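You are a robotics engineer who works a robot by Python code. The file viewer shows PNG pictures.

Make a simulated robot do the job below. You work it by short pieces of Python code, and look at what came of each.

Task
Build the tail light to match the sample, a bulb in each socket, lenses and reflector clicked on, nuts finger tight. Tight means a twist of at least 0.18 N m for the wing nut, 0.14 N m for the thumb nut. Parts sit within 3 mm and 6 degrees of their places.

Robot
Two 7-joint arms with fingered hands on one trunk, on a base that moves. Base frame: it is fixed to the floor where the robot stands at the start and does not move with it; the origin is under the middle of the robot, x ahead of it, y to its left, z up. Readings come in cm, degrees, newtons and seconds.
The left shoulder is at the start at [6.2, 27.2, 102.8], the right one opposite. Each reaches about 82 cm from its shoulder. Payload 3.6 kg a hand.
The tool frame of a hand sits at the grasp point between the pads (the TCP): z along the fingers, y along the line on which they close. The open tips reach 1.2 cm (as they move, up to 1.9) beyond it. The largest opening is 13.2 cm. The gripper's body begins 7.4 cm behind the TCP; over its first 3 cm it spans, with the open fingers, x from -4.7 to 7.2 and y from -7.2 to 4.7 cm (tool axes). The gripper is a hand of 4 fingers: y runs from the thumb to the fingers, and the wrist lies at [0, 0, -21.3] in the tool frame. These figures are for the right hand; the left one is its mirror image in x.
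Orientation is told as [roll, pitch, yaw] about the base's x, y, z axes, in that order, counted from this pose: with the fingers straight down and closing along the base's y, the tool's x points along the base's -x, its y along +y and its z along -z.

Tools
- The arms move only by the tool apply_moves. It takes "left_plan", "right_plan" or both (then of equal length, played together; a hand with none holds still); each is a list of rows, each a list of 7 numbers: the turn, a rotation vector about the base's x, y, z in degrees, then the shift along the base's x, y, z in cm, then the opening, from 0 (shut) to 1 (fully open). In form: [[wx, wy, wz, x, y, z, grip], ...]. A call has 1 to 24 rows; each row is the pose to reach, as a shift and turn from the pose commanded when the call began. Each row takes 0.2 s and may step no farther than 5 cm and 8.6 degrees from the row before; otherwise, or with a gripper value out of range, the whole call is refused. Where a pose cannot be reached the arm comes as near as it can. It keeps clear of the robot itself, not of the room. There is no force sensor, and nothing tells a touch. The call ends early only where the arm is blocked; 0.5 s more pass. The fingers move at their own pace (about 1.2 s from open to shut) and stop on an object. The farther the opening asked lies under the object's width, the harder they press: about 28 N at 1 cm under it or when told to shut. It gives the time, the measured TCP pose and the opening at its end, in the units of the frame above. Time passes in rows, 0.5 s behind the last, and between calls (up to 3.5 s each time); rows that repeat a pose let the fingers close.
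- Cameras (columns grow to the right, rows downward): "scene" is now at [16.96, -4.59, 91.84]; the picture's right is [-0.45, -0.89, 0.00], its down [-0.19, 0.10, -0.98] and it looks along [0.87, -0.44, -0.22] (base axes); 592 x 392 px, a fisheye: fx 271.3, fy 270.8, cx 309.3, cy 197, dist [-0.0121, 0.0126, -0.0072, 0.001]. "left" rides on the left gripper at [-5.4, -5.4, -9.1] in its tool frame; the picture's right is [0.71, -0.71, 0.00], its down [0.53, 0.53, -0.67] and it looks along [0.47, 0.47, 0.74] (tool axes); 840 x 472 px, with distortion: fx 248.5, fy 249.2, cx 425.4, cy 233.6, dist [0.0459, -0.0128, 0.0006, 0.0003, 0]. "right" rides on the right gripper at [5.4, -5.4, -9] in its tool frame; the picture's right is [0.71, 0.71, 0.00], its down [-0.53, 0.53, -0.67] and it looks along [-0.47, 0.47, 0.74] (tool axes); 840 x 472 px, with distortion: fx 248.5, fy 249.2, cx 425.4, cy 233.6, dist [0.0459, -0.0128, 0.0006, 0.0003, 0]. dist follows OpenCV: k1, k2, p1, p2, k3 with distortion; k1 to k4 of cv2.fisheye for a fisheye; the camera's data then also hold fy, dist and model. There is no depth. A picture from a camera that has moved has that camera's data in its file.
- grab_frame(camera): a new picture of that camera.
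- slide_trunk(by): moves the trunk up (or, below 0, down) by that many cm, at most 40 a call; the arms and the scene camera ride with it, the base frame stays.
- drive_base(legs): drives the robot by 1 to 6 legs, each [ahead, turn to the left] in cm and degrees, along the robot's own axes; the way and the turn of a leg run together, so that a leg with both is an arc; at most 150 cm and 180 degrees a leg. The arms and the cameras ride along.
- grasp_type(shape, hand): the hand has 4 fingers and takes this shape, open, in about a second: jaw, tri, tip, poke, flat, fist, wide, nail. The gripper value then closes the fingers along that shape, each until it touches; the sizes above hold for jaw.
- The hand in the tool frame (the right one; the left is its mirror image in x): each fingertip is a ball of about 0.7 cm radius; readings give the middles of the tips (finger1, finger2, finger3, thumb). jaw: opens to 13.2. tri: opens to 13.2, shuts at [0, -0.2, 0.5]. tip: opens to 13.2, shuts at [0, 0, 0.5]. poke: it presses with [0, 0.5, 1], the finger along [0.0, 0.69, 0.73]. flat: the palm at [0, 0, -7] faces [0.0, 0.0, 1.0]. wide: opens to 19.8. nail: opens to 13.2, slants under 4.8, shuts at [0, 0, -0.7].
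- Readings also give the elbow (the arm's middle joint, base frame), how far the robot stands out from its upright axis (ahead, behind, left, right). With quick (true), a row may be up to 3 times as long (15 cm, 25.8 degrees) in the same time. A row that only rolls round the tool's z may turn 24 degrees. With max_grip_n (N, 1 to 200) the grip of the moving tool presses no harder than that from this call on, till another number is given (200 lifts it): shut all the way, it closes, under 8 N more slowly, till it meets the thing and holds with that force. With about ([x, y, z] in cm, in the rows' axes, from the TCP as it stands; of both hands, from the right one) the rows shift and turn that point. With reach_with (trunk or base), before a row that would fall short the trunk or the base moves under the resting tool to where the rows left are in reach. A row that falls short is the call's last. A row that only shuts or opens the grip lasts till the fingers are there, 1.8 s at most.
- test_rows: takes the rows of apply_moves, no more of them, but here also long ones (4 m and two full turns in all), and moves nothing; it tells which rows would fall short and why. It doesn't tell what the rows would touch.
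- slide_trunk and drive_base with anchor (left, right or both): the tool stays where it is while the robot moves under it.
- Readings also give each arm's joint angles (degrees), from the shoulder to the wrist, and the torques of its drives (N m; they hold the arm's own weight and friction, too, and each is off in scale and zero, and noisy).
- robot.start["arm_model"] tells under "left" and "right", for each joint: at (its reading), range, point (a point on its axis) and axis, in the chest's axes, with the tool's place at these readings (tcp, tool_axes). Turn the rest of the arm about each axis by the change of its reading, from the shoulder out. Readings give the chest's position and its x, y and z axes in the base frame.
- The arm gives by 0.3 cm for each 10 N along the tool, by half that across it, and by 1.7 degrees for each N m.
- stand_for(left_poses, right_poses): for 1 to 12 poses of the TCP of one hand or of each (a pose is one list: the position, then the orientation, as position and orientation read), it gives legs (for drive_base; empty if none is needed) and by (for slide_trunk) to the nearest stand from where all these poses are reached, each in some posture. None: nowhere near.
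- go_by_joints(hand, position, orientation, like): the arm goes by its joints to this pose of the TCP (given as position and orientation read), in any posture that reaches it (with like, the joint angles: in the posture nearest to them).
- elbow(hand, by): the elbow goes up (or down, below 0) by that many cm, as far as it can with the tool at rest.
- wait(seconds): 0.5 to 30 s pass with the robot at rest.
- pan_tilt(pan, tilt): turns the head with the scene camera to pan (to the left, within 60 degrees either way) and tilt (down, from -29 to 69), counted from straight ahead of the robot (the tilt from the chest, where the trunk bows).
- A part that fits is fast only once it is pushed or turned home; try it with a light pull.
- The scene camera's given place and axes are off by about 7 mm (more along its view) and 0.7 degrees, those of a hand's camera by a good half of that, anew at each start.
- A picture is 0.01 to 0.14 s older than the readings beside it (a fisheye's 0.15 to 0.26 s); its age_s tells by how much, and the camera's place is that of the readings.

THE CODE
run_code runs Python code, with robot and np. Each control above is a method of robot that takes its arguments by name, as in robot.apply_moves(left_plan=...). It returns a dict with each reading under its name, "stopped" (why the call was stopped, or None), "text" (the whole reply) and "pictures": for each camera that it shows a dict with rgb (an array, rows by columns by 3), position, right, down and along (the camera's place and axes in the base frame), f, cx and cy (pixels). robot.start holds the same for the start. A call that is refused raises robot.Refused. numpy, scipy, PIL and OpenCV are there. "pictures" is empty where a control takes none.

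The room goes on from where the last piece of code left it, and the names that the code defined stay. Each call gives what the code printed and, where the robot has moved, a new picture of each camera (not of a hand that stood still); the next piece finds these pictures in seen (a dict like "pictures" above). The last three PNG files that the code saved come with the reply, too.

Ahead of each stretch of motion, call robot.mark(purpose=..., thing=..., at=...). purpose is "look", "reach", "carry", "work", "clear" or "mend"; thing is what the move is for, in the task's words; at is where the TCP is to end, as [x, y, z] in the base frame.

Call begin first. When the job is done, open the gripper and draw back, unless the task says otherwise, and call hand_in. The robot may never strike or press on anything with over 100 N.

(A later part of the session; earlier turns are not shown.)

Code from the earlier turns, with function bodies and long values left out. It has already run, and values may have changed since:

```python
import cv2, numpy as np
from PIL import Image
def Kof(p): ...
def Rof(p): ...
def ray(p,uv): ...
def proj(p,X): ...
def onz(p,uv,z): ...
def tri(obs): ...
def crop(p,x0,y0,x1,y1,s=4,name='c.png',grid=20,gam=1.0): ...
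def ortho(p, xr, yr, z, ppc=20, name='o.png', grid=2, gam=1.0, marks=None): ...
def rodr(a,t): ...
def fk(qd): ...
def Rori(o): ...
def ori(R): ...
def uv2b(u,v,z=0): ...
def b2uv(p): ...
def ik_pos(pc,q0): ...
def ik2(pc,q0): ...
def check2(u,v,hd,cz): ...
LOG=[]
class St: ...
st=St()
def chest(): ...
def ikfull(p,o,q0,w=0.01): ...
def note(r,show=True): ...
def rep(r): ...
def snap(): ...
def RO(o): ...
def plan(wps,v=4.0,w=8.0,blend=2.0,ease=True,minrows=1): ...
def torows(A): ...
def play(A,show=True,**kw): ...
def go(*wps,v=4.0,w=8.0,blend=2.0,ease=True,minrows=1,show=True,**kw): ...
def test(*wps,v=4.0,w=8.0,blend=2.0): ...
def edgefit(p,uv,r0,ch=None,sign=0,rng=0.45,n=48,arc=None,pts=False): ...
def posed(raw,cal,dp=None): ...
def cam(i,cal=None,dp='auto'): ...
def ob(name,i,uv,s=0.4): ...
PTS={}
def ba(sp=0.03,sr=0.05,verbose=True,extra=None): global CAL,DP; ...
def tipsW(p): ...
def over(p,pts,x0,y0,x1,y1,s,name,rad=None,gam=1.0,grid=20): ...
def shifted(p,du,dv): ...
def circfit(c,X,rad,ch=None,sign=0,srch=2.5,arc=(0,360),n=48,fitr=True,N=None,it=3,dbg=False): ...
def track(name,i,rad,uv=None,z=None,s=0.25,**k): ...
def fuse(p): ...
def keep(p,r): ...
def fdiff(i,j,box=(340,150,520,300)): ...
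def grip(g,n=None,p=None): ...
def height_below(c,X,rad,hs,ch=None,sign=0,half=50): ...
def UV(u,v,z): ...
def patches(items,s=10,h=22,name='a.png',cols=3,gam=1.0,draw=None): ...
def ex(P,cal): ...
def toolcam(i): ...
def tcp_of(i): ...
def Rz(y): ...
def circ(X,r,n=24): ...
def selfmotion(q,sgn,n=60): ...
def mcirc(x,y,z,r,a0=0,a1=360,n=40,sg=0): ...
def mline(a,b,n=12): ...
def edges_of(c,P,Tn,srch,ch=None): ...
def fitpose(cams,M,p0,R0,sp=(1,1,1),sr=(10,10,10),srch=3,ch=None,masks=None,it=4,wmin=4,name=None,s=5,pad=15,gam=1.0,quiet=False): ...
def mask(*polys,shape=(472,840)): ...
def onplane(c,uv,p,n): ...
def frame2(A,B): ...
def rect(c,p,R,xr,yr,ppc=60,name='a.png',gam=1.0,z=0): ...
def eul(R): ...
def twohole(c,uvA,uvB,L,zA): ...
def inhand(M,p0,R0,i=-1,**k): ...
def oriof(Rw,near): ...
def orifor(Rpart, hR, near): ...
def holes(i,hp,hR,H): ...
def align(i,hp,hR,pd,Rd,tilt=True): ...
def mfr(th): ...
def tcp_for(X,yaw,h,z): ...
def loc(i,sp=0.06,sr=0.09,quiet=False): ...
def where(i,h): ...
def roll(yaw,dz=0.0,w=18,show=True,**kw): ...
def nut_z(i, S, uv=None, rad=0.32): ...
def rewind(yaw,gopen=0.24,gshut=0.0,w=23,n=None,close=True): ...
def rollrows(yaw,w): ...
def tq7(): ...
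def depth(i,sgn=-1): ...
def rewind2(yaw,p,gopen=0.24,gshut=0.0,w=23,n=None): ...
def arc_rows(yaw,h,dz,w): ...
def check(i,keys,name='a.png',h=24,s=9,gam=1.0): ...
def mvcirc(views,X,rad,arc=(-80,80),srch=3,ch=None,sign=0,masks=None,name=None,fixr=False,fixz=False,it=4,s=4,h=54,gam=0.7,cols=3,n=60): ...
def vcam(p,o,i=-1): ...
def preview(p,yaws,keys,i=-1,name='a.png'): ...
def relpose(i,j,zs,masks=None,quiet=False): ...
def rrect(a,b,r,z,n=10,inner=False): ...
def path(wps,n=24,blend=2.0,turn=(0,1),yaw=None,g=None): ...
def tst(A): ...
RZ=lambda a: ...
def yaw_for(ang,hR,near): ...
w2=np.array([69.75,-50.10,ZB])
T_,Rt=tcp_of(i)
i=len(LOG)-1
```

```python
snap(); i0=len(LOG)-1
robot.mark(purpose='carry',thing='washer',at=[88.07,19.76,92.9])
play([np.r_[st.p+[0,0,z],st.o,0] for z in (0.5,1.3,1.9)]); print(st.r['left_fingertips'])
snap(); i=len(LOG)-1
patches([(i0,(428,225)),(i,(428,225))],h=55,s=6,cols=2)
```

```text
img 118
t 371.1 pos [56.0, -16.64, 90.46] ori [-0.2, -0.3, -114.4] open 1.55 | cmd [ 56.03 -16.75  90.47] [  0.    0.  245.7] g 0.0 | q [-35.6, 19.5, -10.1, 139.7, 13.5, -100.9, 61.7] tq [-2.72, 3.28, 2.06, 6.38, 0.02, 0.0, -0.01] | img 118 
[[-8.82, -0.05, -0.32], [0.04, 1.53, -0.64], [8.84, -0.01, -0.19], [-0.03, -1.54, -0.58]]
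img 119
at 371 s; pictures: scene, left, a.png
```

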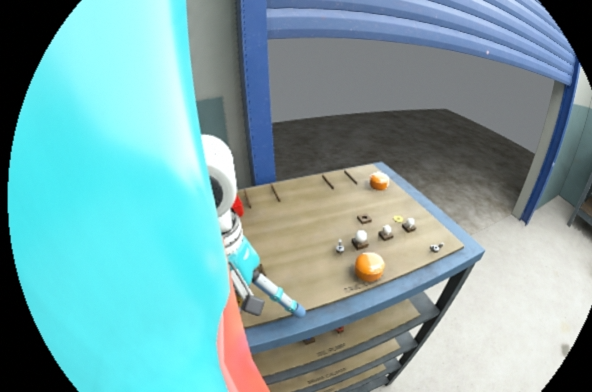

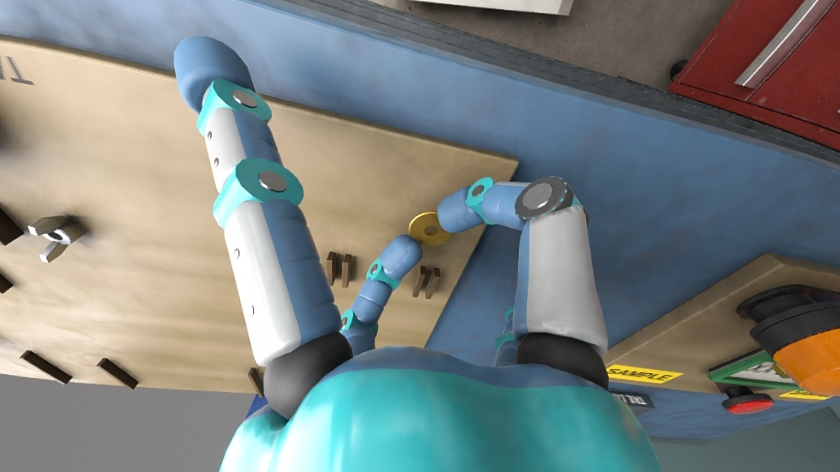

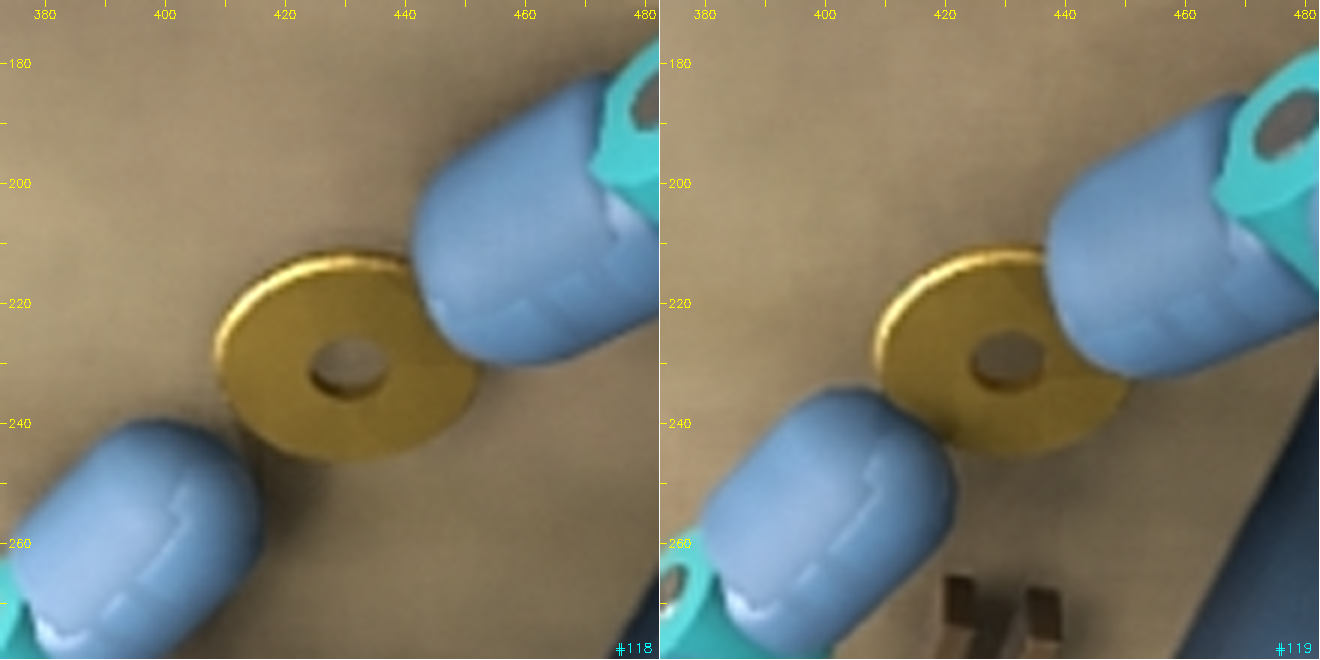

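```python
MW=np.vstack([mcirc(0,0,0,1.085,n=48),mcirc(0,0,0,0.325,n=24)])
mkW=mask((459,213,24),[(440,200),(470,180),(490,230),(455,234)],(405,251,19))
hp,hR=inhand(MW,[0.1,0.05,-0.2],Rz(0).T,119,name='b.png',s=8,sp=(.3,.3,.1),sr=(6,6,.01),masks=mkW,srch=2.5)
P=tcp_for(PTS['LL'],245.7,hp,94.0)+[-0.03,0.0,0]; print(P)
A=path([([56.6,-16.6,91.3],0),([61,-15.5,92.9],0),([67,-12,95.3],0),([80,8,97],0),([87.3,18.8,96],0),(P+[0,0,1],0),(P,0)],20,blend=1.2,turn=(0,0),yaw=245.7)
assert tst(A); play(A); print(st.r['left_fingertips'])
snap(); i=len(LOG)-1
hp,hR=inhand(MW,hp,hR,i,name='b.png',s=8,sp=(.3,.3,.1),sr=(6,6,.01),masks=mkW,srch=2.5)
check(i,keys=(('LL',0.21),('pinL',0.15),('SL',0.21),('nL',0.33),('SR',0.21),('LR',0.21)),gam=0.7)
```

```text
fit p [0.168, 0.044, -0.108] dp [ 0.07 -0.01  0.09] drot [-2.7 -3.2  0. ] sd [0.05 0.05 0.08 1.35 1.09 0.01] n 49 inl 0.94
[87.93 19.63 94.  ]
rows 20 max step 2.8 cm 0.0 deg
every row is in reach
t 375.5 pos [87.98, 19.52, 94.06] ori [0.1, 0.1, -114.4] open 1.54 | cmd [87.93 19.63 94.  ] [  0.    0.  245.7] g 0.0 | q [-50.5, 34.1, 57.9, 79.3, 60.7, -84.4, -18.3] tq [-7.37, 10.26, 7.41, 3.77, -0.09, 0.1, 0.03] | img 119 
[[-7.9, -0.03, 0.21], [0.04, 1.53, -0.64], [8.71, 0.05, -0.19], [-0.03, -1.54, -0.58]]
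img 120
fit p [0.191, 0.082, -0.048] dp [0.02 0.04 0.06] drot [ 1.5 -0.7  0. ] sd [0.05 0.05 0.08 1.2  0.99 0.01] n 47 inl 0.91
{'LL': [431.1, 219.2], 'pinL': [474.0, 216.7], 'SL': [411.1, 82.5], 'nL': [411.1, 83.4], 'LR': [58.0, 152.6]}
at 375 s; pictures: scene, left, b.png, a.png
```

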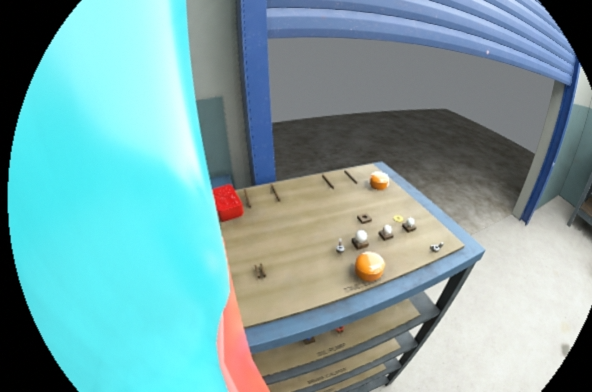

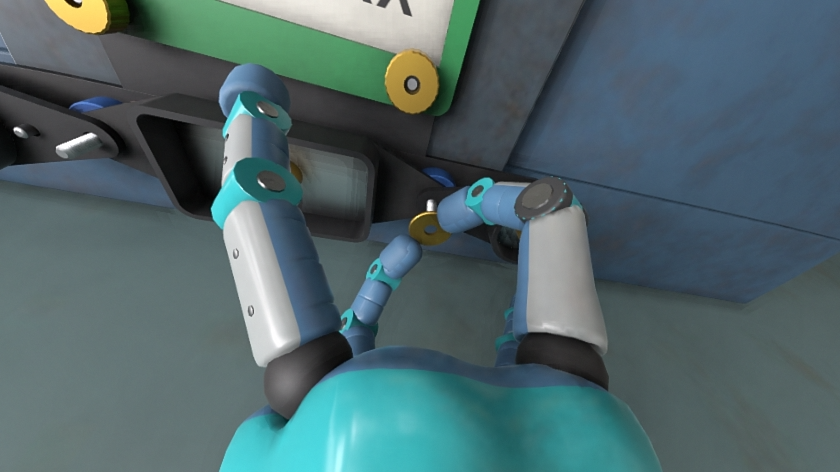

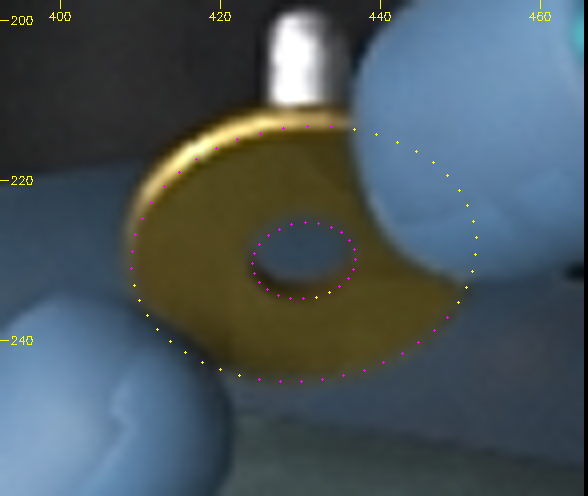

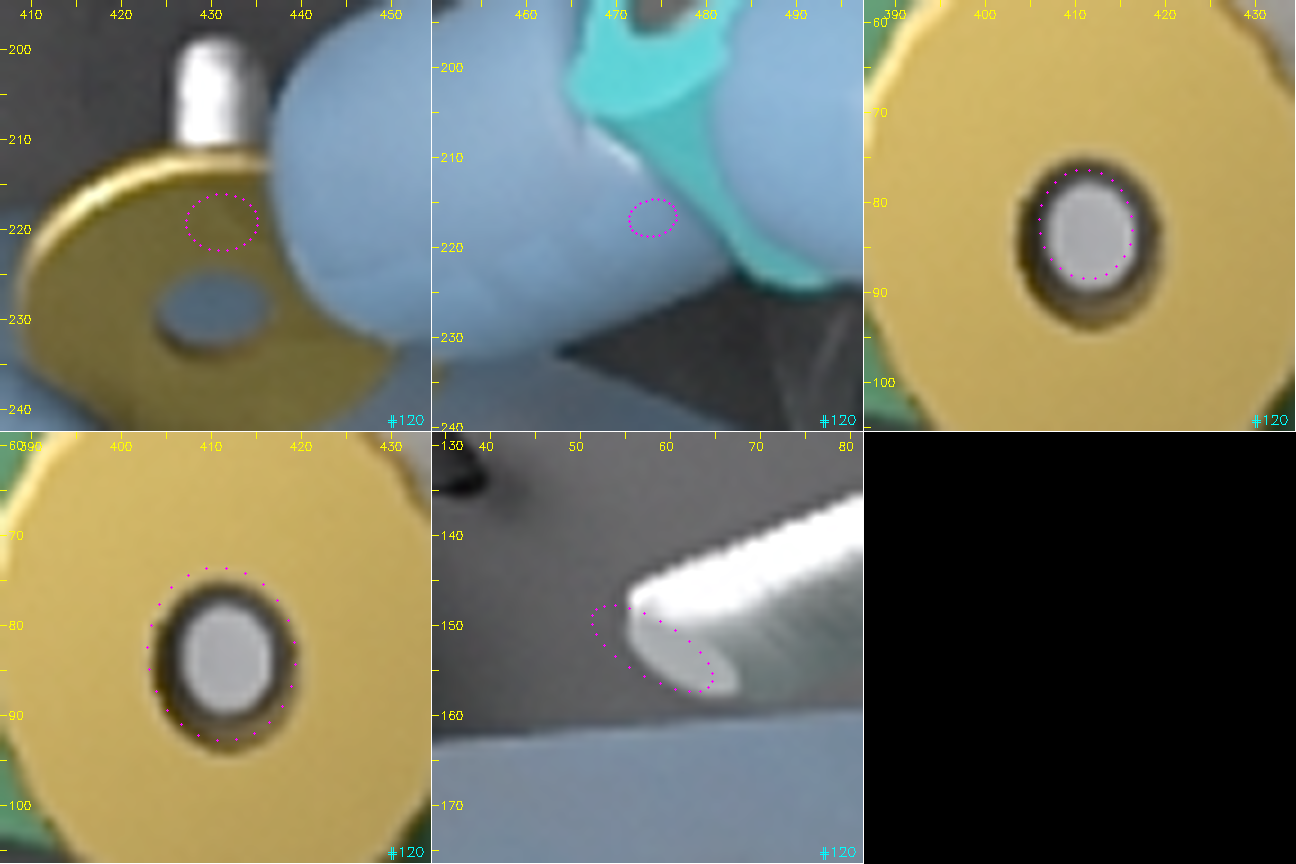

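```python
i=120
ob('SL',i,(411.7,83.6),0.3); ob('LR',i,(61.8,153.2),0.6); loc(i)
a=mvcirc([toolcam(i)],[0.13,0.02,-0.13],0.325,arc=(-180,180),ch=[1,0,-1],sign=1,srch=2.5,fixz=True); HW=a[:3]
hp2,_=inhand(MW,HW,hR,i,sp=(.3,.3,.01),sr=(3,3,.01),masks=mkW,srch=2.5,quiet=False)
HW=(HW+hp2)/2; B=where(i,HW+[0,0,0.15]); d=PTS['LL']-B; print(HW,B,d)
go((st.p+[d[0],d[1],d[2]+0.10],245.7,0),v=0.25)
snap(); i=len(LOG)-1
check(i,keys=(('LL',0.21),('SL',0.21),('LR',0.21)),gam=0.7)
```

```text
loc 120 [-0.04 -0.03  0.06  0.04  0.    0.04] res [0.2 0. ] tcp [87.91 19.55 94.1 ]
circle [0.07, -0.015, -0.13, 0.279] med 0.28
fit p [0.083, 0.006, -0.13] dp [ 0.01  0.02 -0.  ] drot [ 1.   3.8 -0. ] sd [0.01 0.01 0.01 1.2  0.71 0.01] n 51 inl 0.73
[ 0.08 -0.   -0.13] [87.94 19.62 94.08] [ 0.13  0.15 -0.84]
t 376.6 pos [88.1, 19.68, 93.33] ori [0.1, 0.2, -114.4] open 1.54 | cmd [88.06 19.78 93.26] [  0.    0.  245.7] g 0.0 | q [-49.9, 34.1, 57.4, 77.9, 60.2, -83.5, -18.9] tq [-7.18, 10.04, 7.42, 3.47, -0.04, 0.05, -0.03] | img 120 
img 121
{'LL': [429.7, 225.7], 'SL': [407.9, 81.8], 'LR': [32.9, 156.9]}
at 377 s; pictures: scene, left, a.png
```

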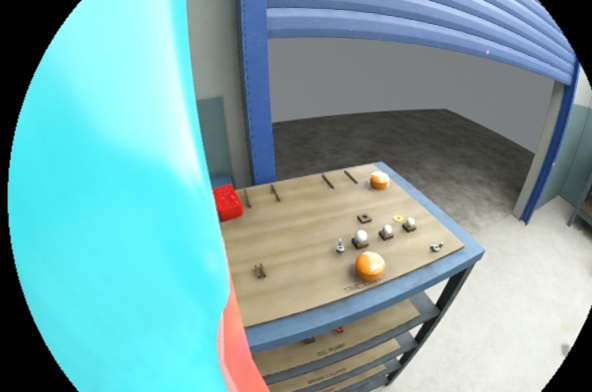

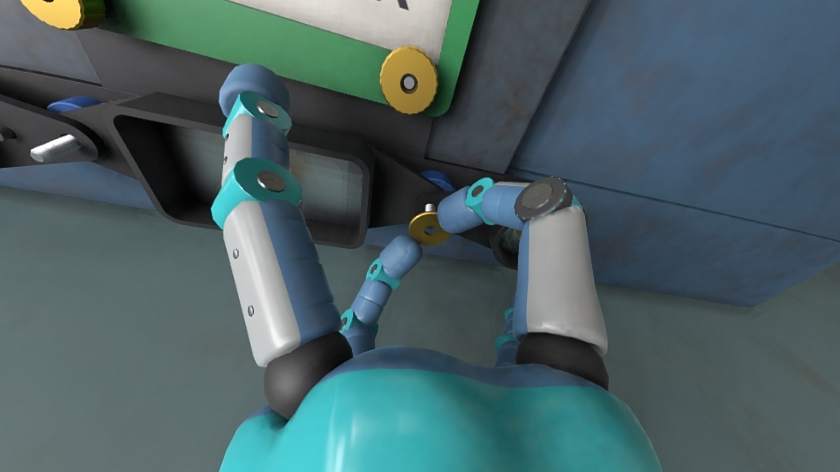

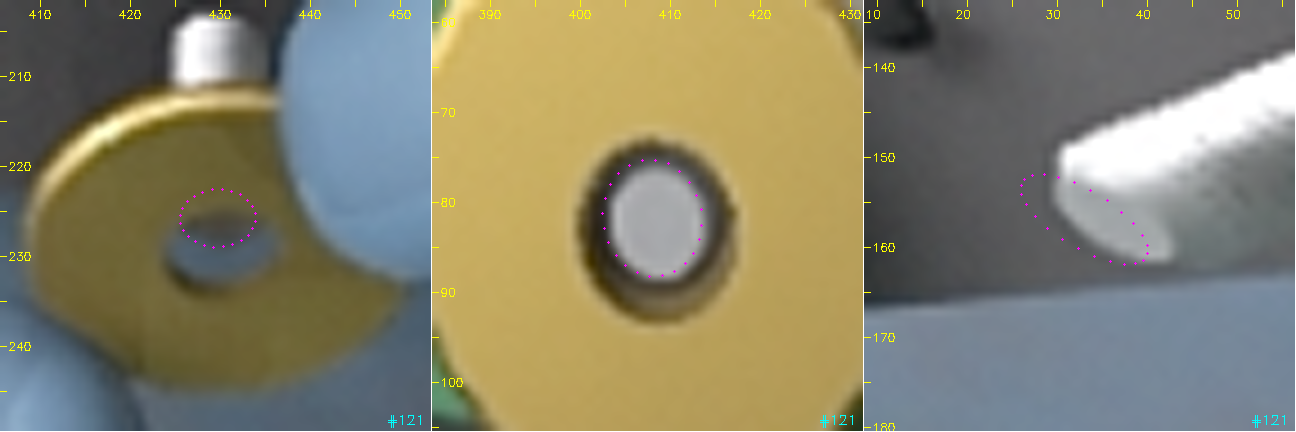

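```python
i=121
ob('SL',i,(408.6,82.3),0.3); ob('LR',i,(36.3,157.0),0.6); loc(i)
B=where(i,HW+[0,0,0.15]); d=PTS['LL']-B; print(B,d)
go((st.p+[d[0],d[1],-0.05],245.7,0),(st.p+[d[0],d[1],-0.6],245.7,0),v=0.14,blend=0)
snap(); i=len(LOG)-1
check(i,keys=(('LL',0.21),('SL',0.21),('LR',0.21)),gam=0.7,h=28,s=8)
```

```text
loc 121 [-0.02 -0.02  0.06  0.03  0.01  0.04] res [0.2 0. ] tcp [88.05 19.7  93.37]
[88.08 19.77 93.35] [-0.01 -0.   -0.11]
t 378.1 pos [88.08, 19.76, 92.78] ori [0.1, 0.2, -114.4] open 1.52 | cmd [88.05 19.77 92.66] [  0.    0.  245.7] g 0.0 | q [-49.4, 34.0, 56.9, 76.9, 59.8, -82.8, -19.4] tq [-7.04, 10.77, 7.21, 3.11, -0.1, 0.06, -0.08] | img 121 
img 122
{'LL': [429.0, 234.0], 'SL': [406.1, 86.1], 'LR': [15.9, 164.7]}
at 378 s; pictures: scene, left, a.png
```

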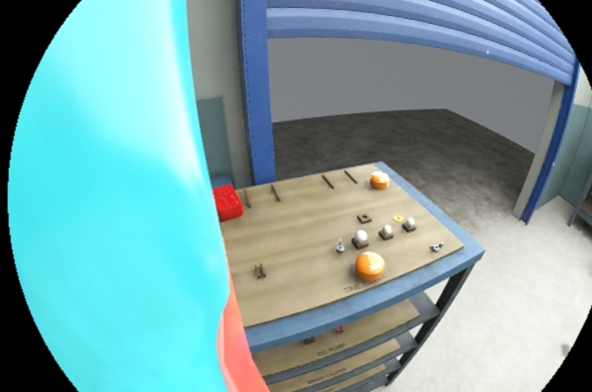

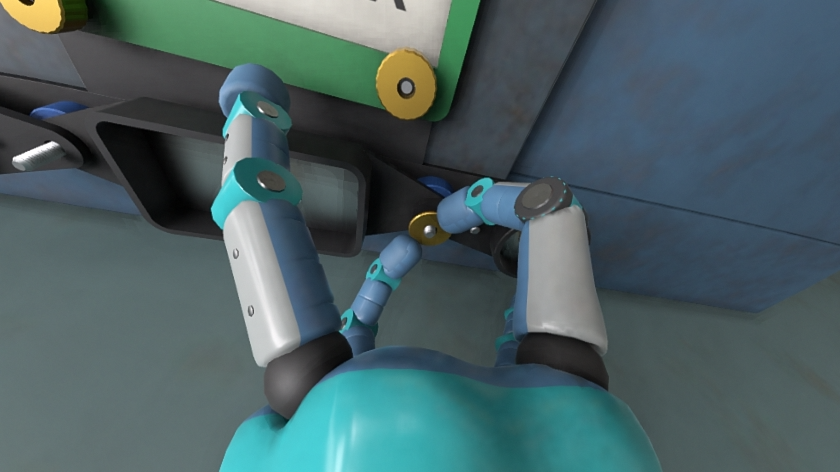

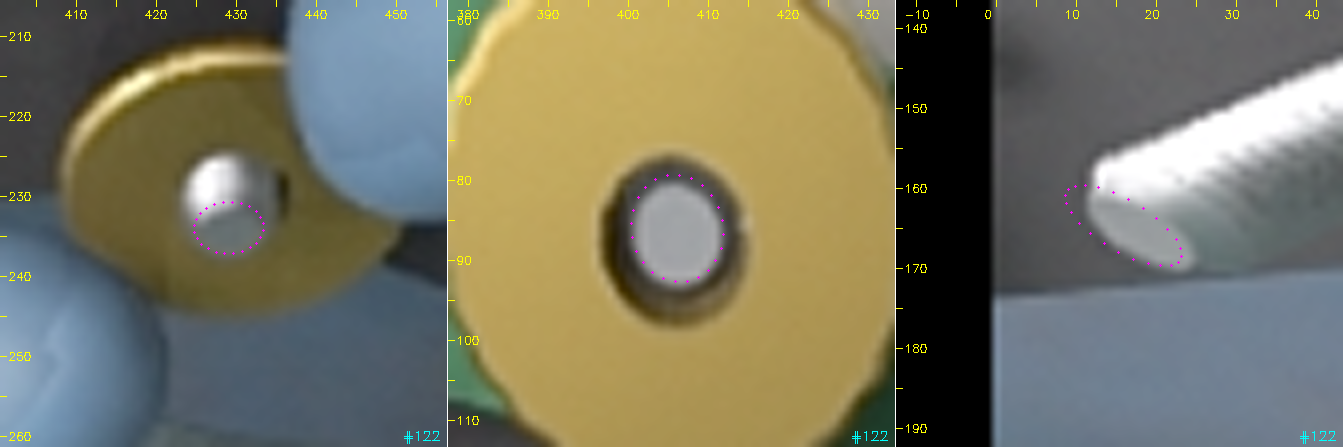

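```python
go((st.p+[0,0,-0.55],245.7,0),v=0.3)
robot.mark(purpose='clear',thing='washer',at=[88.05,19.77,96])
grip(0.22); snap(); i=len(LOG)-1
check(i,keys=(('LL',0.21),),gam=0.7,h=45,s=8)
```

```text
t 378.9 pos [88.02, 19.88, 92.13] ori [0.1, 0.2, -114.4] open 1.52 | cmd [88.05 19.77 92.11] [  0.    0.  245.7] g 0.0 | q [-48.8, 33.9, 56.5, 76.0, 59.5, -82.1, -19.8] tq [-7.02, 10.13, 7.25, 3.35, -0.05, 0.06, -0.04] | img 122 
t 380.4 pos [88.02, 19.88, 92.15] ori [0.1, 0.2, -114.4] open 2.83 | cmd [88.05 19.77 92.11] [  0.    0.  245.7] g 0.22 | q [-48.8, 33.9, 56.5, 76.1, 59.5, -82.1, -19.8] tq [-7.27, 10.41, 7.5, 3.44, 0.0, 0.01, -0.03] | img 122 
[[-9.17, -0.03, -0.59], [0.09, 2.12, -0.59], [9.53, -0.06, -0.86], [0.02, -2.22, -0.64]]
img 123
{'LL': [428.1, 242.5]}
at 380 s; pictures: scene, left
```

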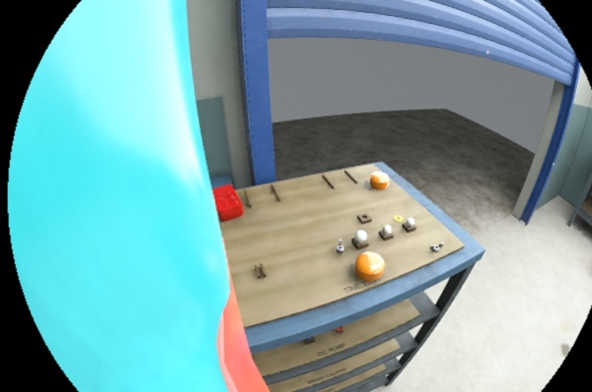

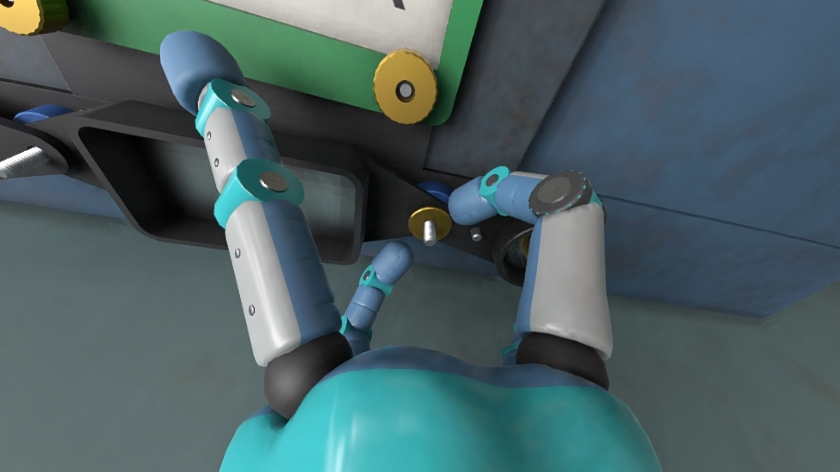

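```python
Tt=w2.copy(); pts=[Tt+Rz(157)@[0,s*r,0] for s in(-1,1) for r in (2.3,3.2,4.0)]+[Tt+Rz(157)@[s*r,0,0] for s in(-1,1) for r in (8.3,9.6)]
a=ortho(cam(96),(58,82),(-58,-42),89.45,ppc=30,name=None,marks=pts,grid=2,gam=0.8); b=ortho(cam(88),(58,82),(-58,-42),89.45,ppc=30,name=None,marks=pts,grid=2,gam=0.8); c=ortho(cam(0),(58,82),(-58,-42),89.45,ppc=30,name=None,marks=pts,grid=2,gam=0.8)
Image.fromarray(np.hstack([a,b,c])).save('a.png')
```

```text
at 380 s; pictures: a.png
```

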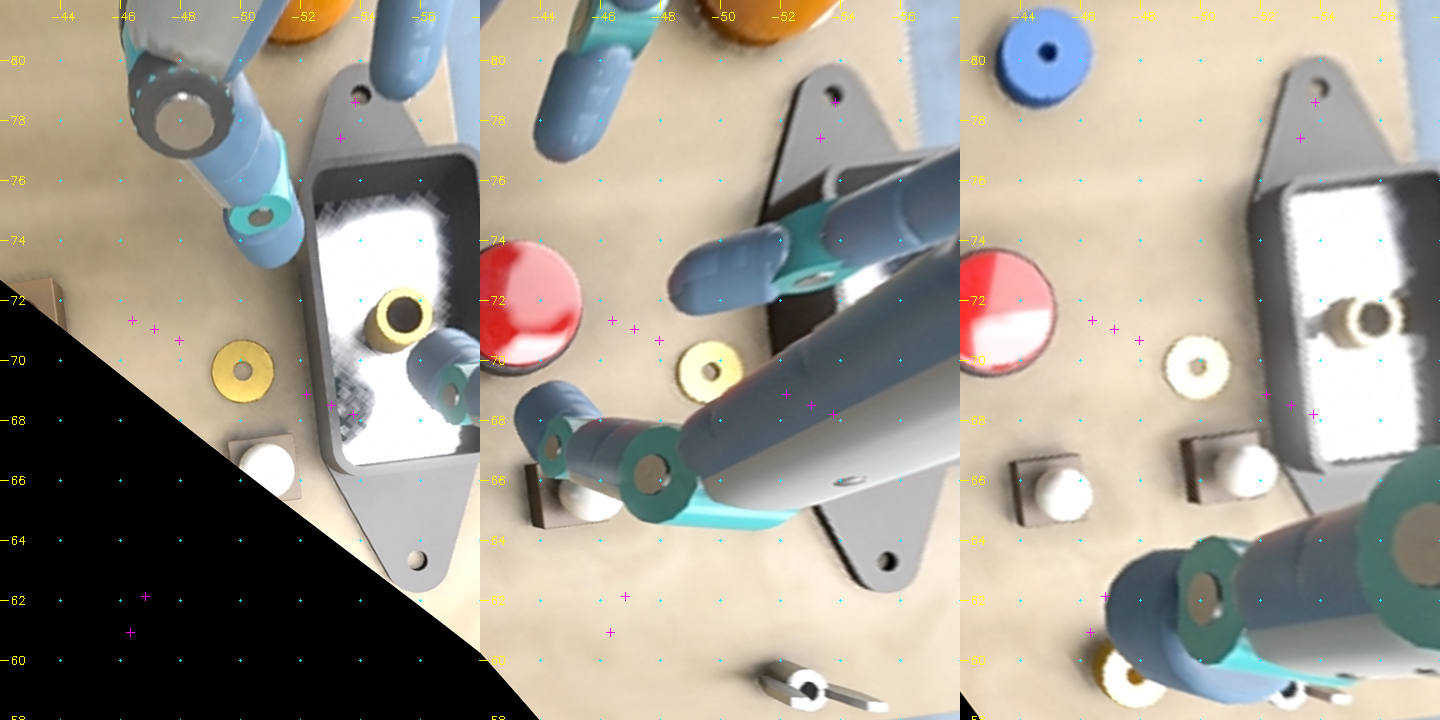

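```python
robot.mark(purpose='reach',thing='washer',at=[69.75,-50.1,88.85])
A=path([([88.05,19.77,95.8],0.22),([84,13,97],0.25),([72,-42,96],0.25),([69.72,-50.08,94],0.25),([69.72,-50.08,90.2],0.25)],22,blend=1.2,turn=(4,-4),yaw=157)
print(np.round(A,1)[[0,1,2,3,4,5,6,-5,-4,-3,-2,-1]][:,[0,1,2,5]])
assert tst(A); play(A); print(st.r['left_fingertips'])
snap(); i=len(LOG)-1
a=mvcirc([i],[69.75,-50.1,88.97],0.325,arc=(-180,180),ch=[1,0,-1],sign=1,srch=4,fixz=True,name='a.png',h=70,s=5,cols=1)
b=mvcirc([i],a[:3],1.085,arc=(-180,180),ch=[1,0,-1],sign=-1,srch=3,fixz=True)
print(tcp_of(i)[0])
```

```text
rows 22 max step 3.9 cm 6.3 deg
[[ 88.   19.8  94.4 245.7]
 [ 86.8  17.6  96.2 245.7]
 [ 84.8  14.3  96.8 245.7]
 [ 83.5  10.7  97.  245.7]
 [ 82.7   6.9  96.9 239.4]
 [ 81.8   3.1  96.8 233. ]
 [ 81.   -0.7  96.8 226.7]
 [ 71.8 -42.5  95.9 157. ]
 [ 70.8 -46.2  95.  157. ]
 [ 69.8 -49.7  93.9 157. ]
 [ 69.7 -50.1  91.6 157. ]
 [ 69.7 -50.1  90.2 157. ]]
every row is in reach
t 385.4 pos [69.88, -50.13, 90.26] ori [-0.3, 0.0, 157.1] open 3.16 | cmd [ 69.72 -50.08  90.2 ] [  0.   0. 157.] g 0.25 | q [32.0, 33.7, -26.2, 71.8, 43.0, -90.1, -20.2] tq [9.73, 7.23, 6.08, 5.34, 0.0, 0.04, 0.02] | img 123 
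[[-9.16, 0.07, -0.45], [-0.02, 2.29, -0.59], [9.68, 0.0, -0.92], [-0.04, -2.37, -0.64]]
img 124
circle [69.795, -50.112, 88.97, 0.278] med 0.08
circle [69.83, -50.128, 88.97, 1.117] med 0.19
[ 69.77 -50.1   90.25]
at 385 s; pictures: scene, left, a.png
```

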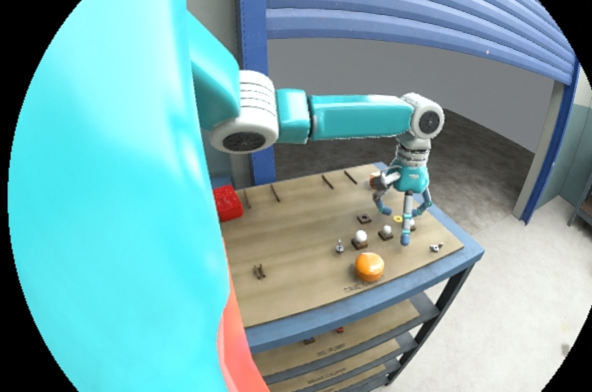

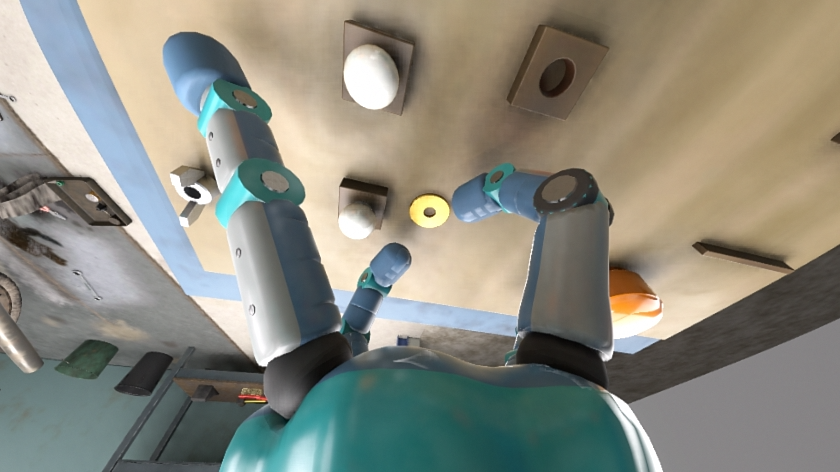

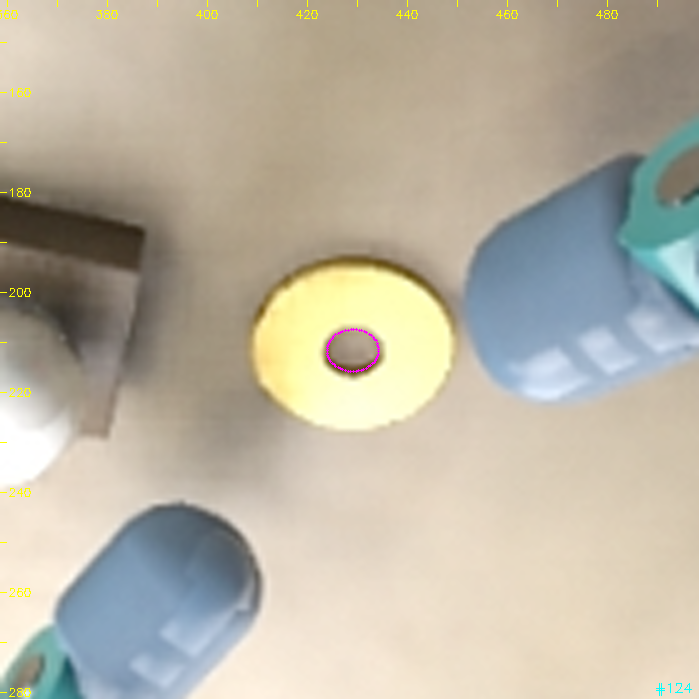

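```python
xy=st.p[:2]+[0.04,-0.02]
go((np.r_[xy,89.25],157,0.25),(np.r_[xy,88.60],157,0.25),v=0.5,blend=0)
print(st.r['left_fingertips']); snap(); i0=len(LOG)-1
robot.mark(purpose='carry',thing='washer',at=[90.26,3.96,92.2])
play([np.r_[st.p+[0,0,z],st.o,0] for z in (0,0,0,0,0.5,1.3,1.9)],max_grip_n=5); print(st.r['left_fingertips'])
snap(); i=len(LOG)-1
patches([(i0,(428,225)),(i,(428,225))],h=55,s=6,cols=2)
```

```text
t 386.9 pos [69.67, -50.14, 88.77] ori [-0.2, 0.0, 157.2] open 3.29 | cmd [ 69.76 -50.1   88.6 ] [  0.   0. 157.] g 0.25 | q [31.9, 32.7, -26.7, 69.1, 42.5, -87.7, -21.2] tq [8.58, 6.49, 4.81, 4.31, -0.29, 0.09, 0.01] | img 124 
[[-9.35, 0.0, -0.61], [-0.03, 2.33, -0.75], [9.68, 0.0, -0.92], [0.0, -2.37, -0.72]]
img 125
t 388.9 pos [69.74, -50.14, 90.47] ori [-0.3, 0.0, 157.2] open 1.61 | cmd [ 69.76 -50.1   90.5 ] [  0.   0. 157.] g 0.0 | q [32.1, 33.8, -26.0, 72.2, 43.2, -90.5, -20.0] tq [9.88, 6.96, 5.82, 4.76, 0.02, 0.04, -0.04] | img 125 
[[-8.3, 0.02, 0.01], [0.08, 1.32, -0.68], [8.35, -0.01, 0.08], [0.05, -1.59, -0.74]]
img 126
at 389 s; pictures: scene, left, a.png
```

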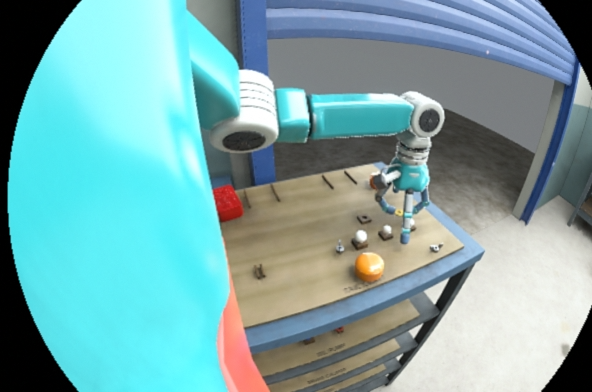

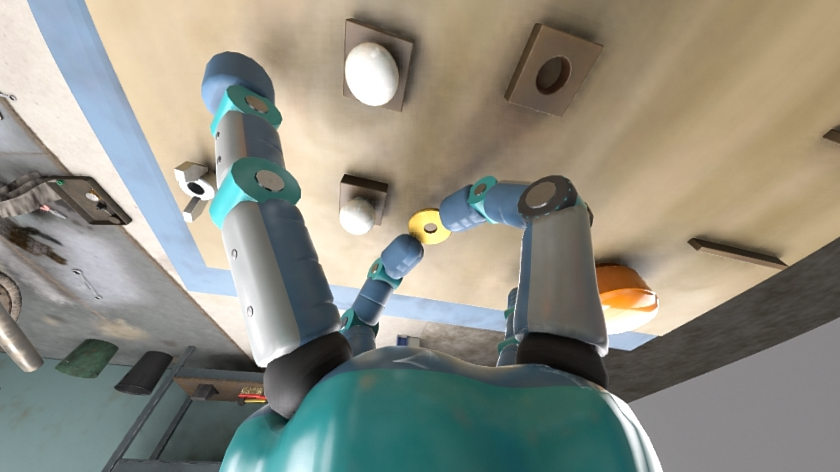

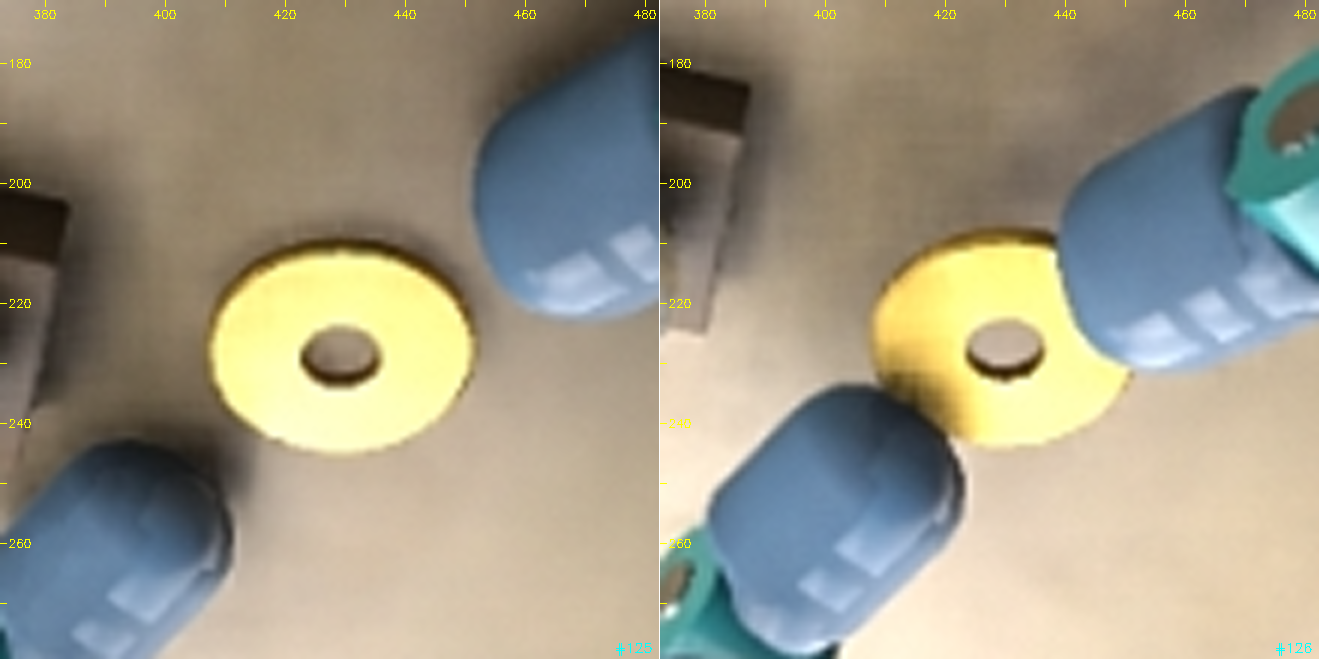

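```python
mkW=mask((461,210,24),[(442,198),(470,178),(490,230),(455,232)],(405,251,19))
hp,hR=inhand(MW,[0.0,-0.05,-0.13],Rz(0).T,126,sp=(.3,.3,.01),sr=(4,4,.01),masks=mkW,srch=3)
P=tcp_for(PTS['LR'],129.7,hp,93.9)+[-0.03,0.0,0]; print(P)
A=path([([69.8,-50,94],0),([73,-43,96.3],0),([85,-8,97],0),([89.6,2.6,96],0),(P+[0,0,1],0),(P,0)],22,blend=1.2,turn=(3,-7),yaw=129.7)
assert tst(A); play(A); print(st.r['left_fingertips'])
snap(); i=len(LOG)-1
hp,hR=inhand(MW,hp,hR,i,name='b.png',s=8,sp=(.3,.3,.01),sr=(4,4,.01),masks=mkW,srch=2.5)
check(i,keys=(('LR',0.21),('pinR',0.15),('SR',0.21),('SL',0.21),('LL',0.21)),gam=0.7)
```

```text
fit p [0.011, -0.048, -0.131] dp [ 0.01  0.   -0.  ] drot [-0.2  0.5 -0. ] sd [0.01 0.01 0.01 1.07 0.76 0.01] n 54 inl 0.98
[90.19  3.94 93.9 ]
rows 22 max step 3.0 cm 2.3 deg
every row is in reach
t 393.7 pos [90.14, 4.01, 94.01] ori [0.0, -0.1, 129.9] open 1.61 | cmd [90.19  3.94 93.9 ] [  0.    0.  129.7] g 0.0 | q [-53.3, 54.7, 32.5, 90.3, 73.0, -70.5, -101.8] tq [-4.71, 9.64, 8.05, 2.47, -0.13, 0.1, 0.02] | img 126 
[[-7.95, 0.04, 0.35], [0.08, 1.32, -0.68], [8.02, 0.0, 0.17], [0.05, -1.59, -0.74]]
img 127
fit p [0.012, -0.071, -0.13] dp [ 0.   -0.02  0.  ] drot [-1.5 -0.8  0. ] sd [0.01 0.01 0.01 1.04 0.68 0.01] n 54 inl 0.94
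{'LR': [431.0, 217.2], 'pinR': [439.2, 239.2], 'SR': [320.1, 186.7]}
at 394 s; pictures: scene, left, b.png, a.png
```

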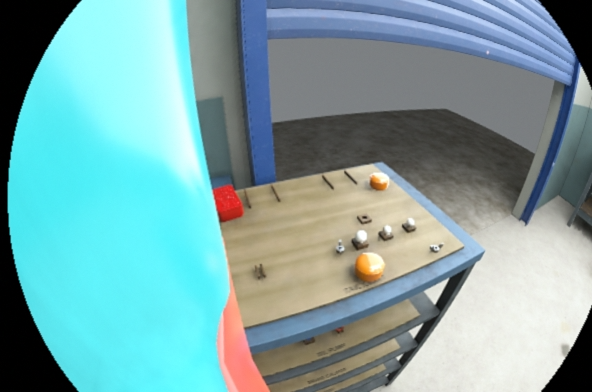

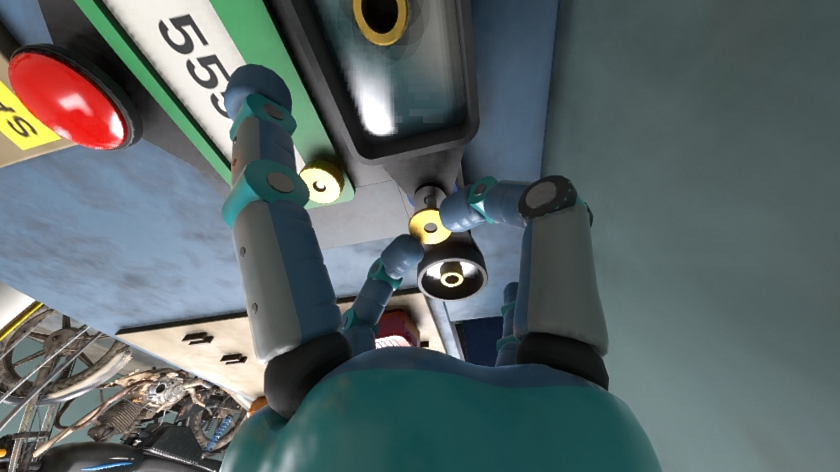

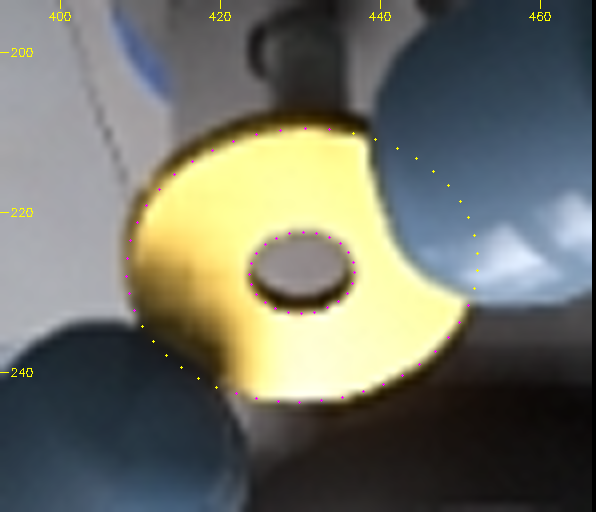

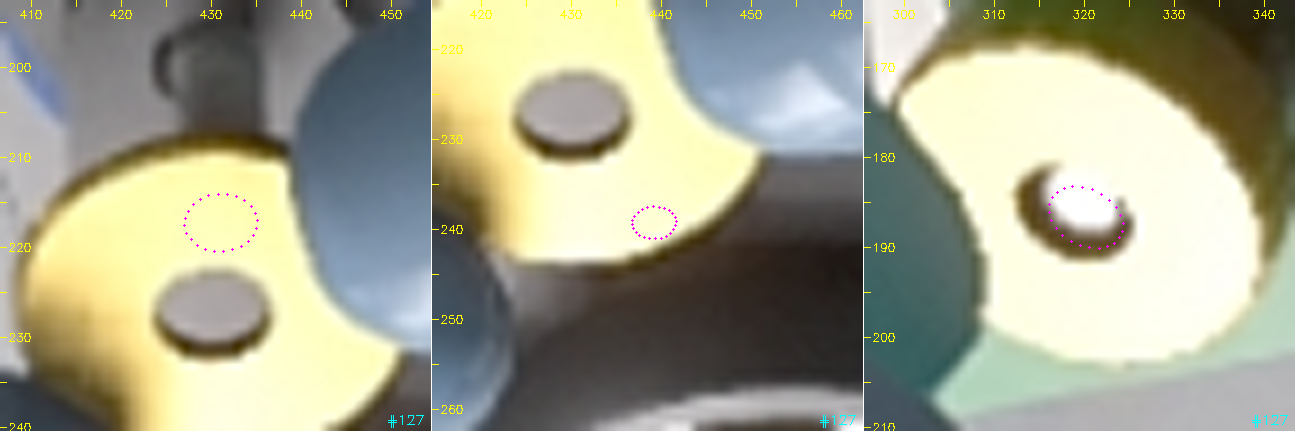

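```python
i=127
ob('SR',i,(319.9,184.7),0.35); loc(i); print(proj(cam(i),[PTS['LR'],PTS['LR']-[0,0,1.2]]))
HW=hp.copy(); B=where(i,HW+[0,0,0.15]); d=PTS['LR']-B; print(HW,B,d)
go((st.p+[d[0],d[1],d[2]+0.08],129.7,0),v=0.25)
snap(); i=len(LOG)-1
check(i,keys=(('LR',0.21),('SR',0.21)),gam=0.8)
```

```text
loc 127 [-0.   -0.07  0.04  0.04 -0.01 -0.01] res [0.1] tcp [90.14  3.87 94.02]
[[430.95 215.47]
 [430.58 202.23]]
[ 0.01 -0.07 -0.13] [90.2  3.9 94. ] [ 0.06  0.06 -0.75]
t 394.9 pos [90.23, 3.97, 93.29] ori [-0.1, -0.1, 129.8] open 1.61 | cmd [90.24  3.99 93.23] [  0.    0.  129.7] g 0.0 | q [-52.5, 54.4, 31.5, 89.3, 72.6, -69.9, -102.3] tq [-4.02, 9.4, 7.93, 1.84, -0.05, 0.12, -0.09] | img 127 
img 128
{'LR': [429.8, 226.7], 'SR': [314.8, 194.9]}
at 395 s; pictures: scene, left, a.png
```

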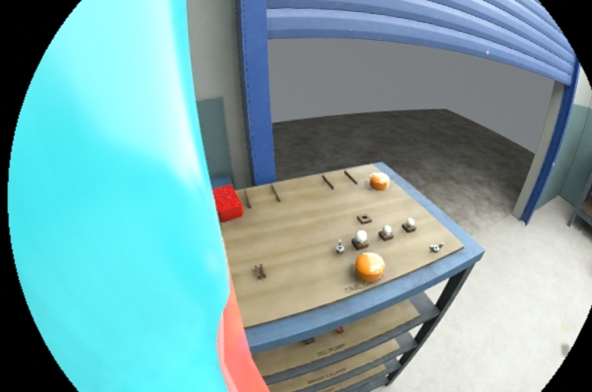

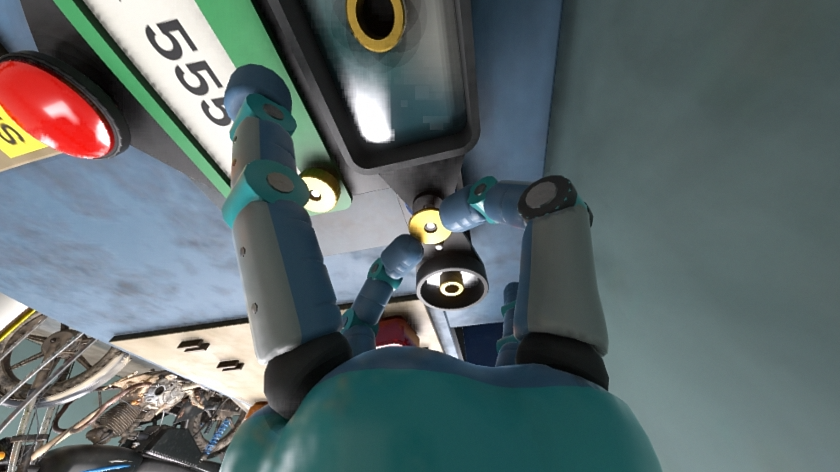

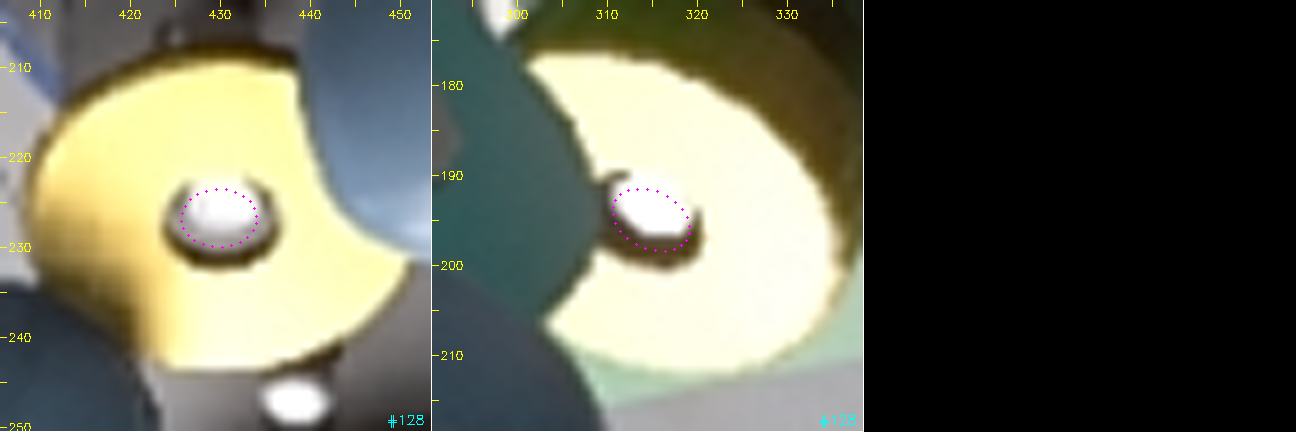

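```python
i=128
ob('SR',i,(315.1,193.3),0.35); ob('LR',i,(430.1,224.8),0.4); loc(i)
B=where(i,HW+[0,0,0.15]); d=PTS['LR']-B; print(B,d)
go((st.p+[d[0],d[1],-0.05],129.7,0),(st.p+[d[0],d[1],-0.45],129.7,0),v=0.14,blend=0)
snap(); i=len(LOG)-1
check(i,keys=(('LR',0.21),),gam=0.8,h=30)
```

```text
loc 128 [-0.02 -0.06  0.05  0.03 -0.01  0.01] res [0.2 0. ] tcp [90.2   3.94 93.34]
[90.27  3.98 93.32] [-0.01 -0.02 -0.08]
t 395.9 pos [90.05, 3.97, 92.91] ori [-0.1, -0.1, 129.9] open 1.66 | cmd [90.24  3.97 92.78] [  0.    0.  129.7] g 0.0 | q [-52.0, 54.2, 30.9, 89.0, 72.2, -69.5, -102.3] tq [-4.47, 9.67, 7.98, 2.31, -0.1, 0.04, 0.0] | img 128 
img 129
{'LR': [433.0, 231.5]}
at 396 s; pictures: scene, left, a.png
```

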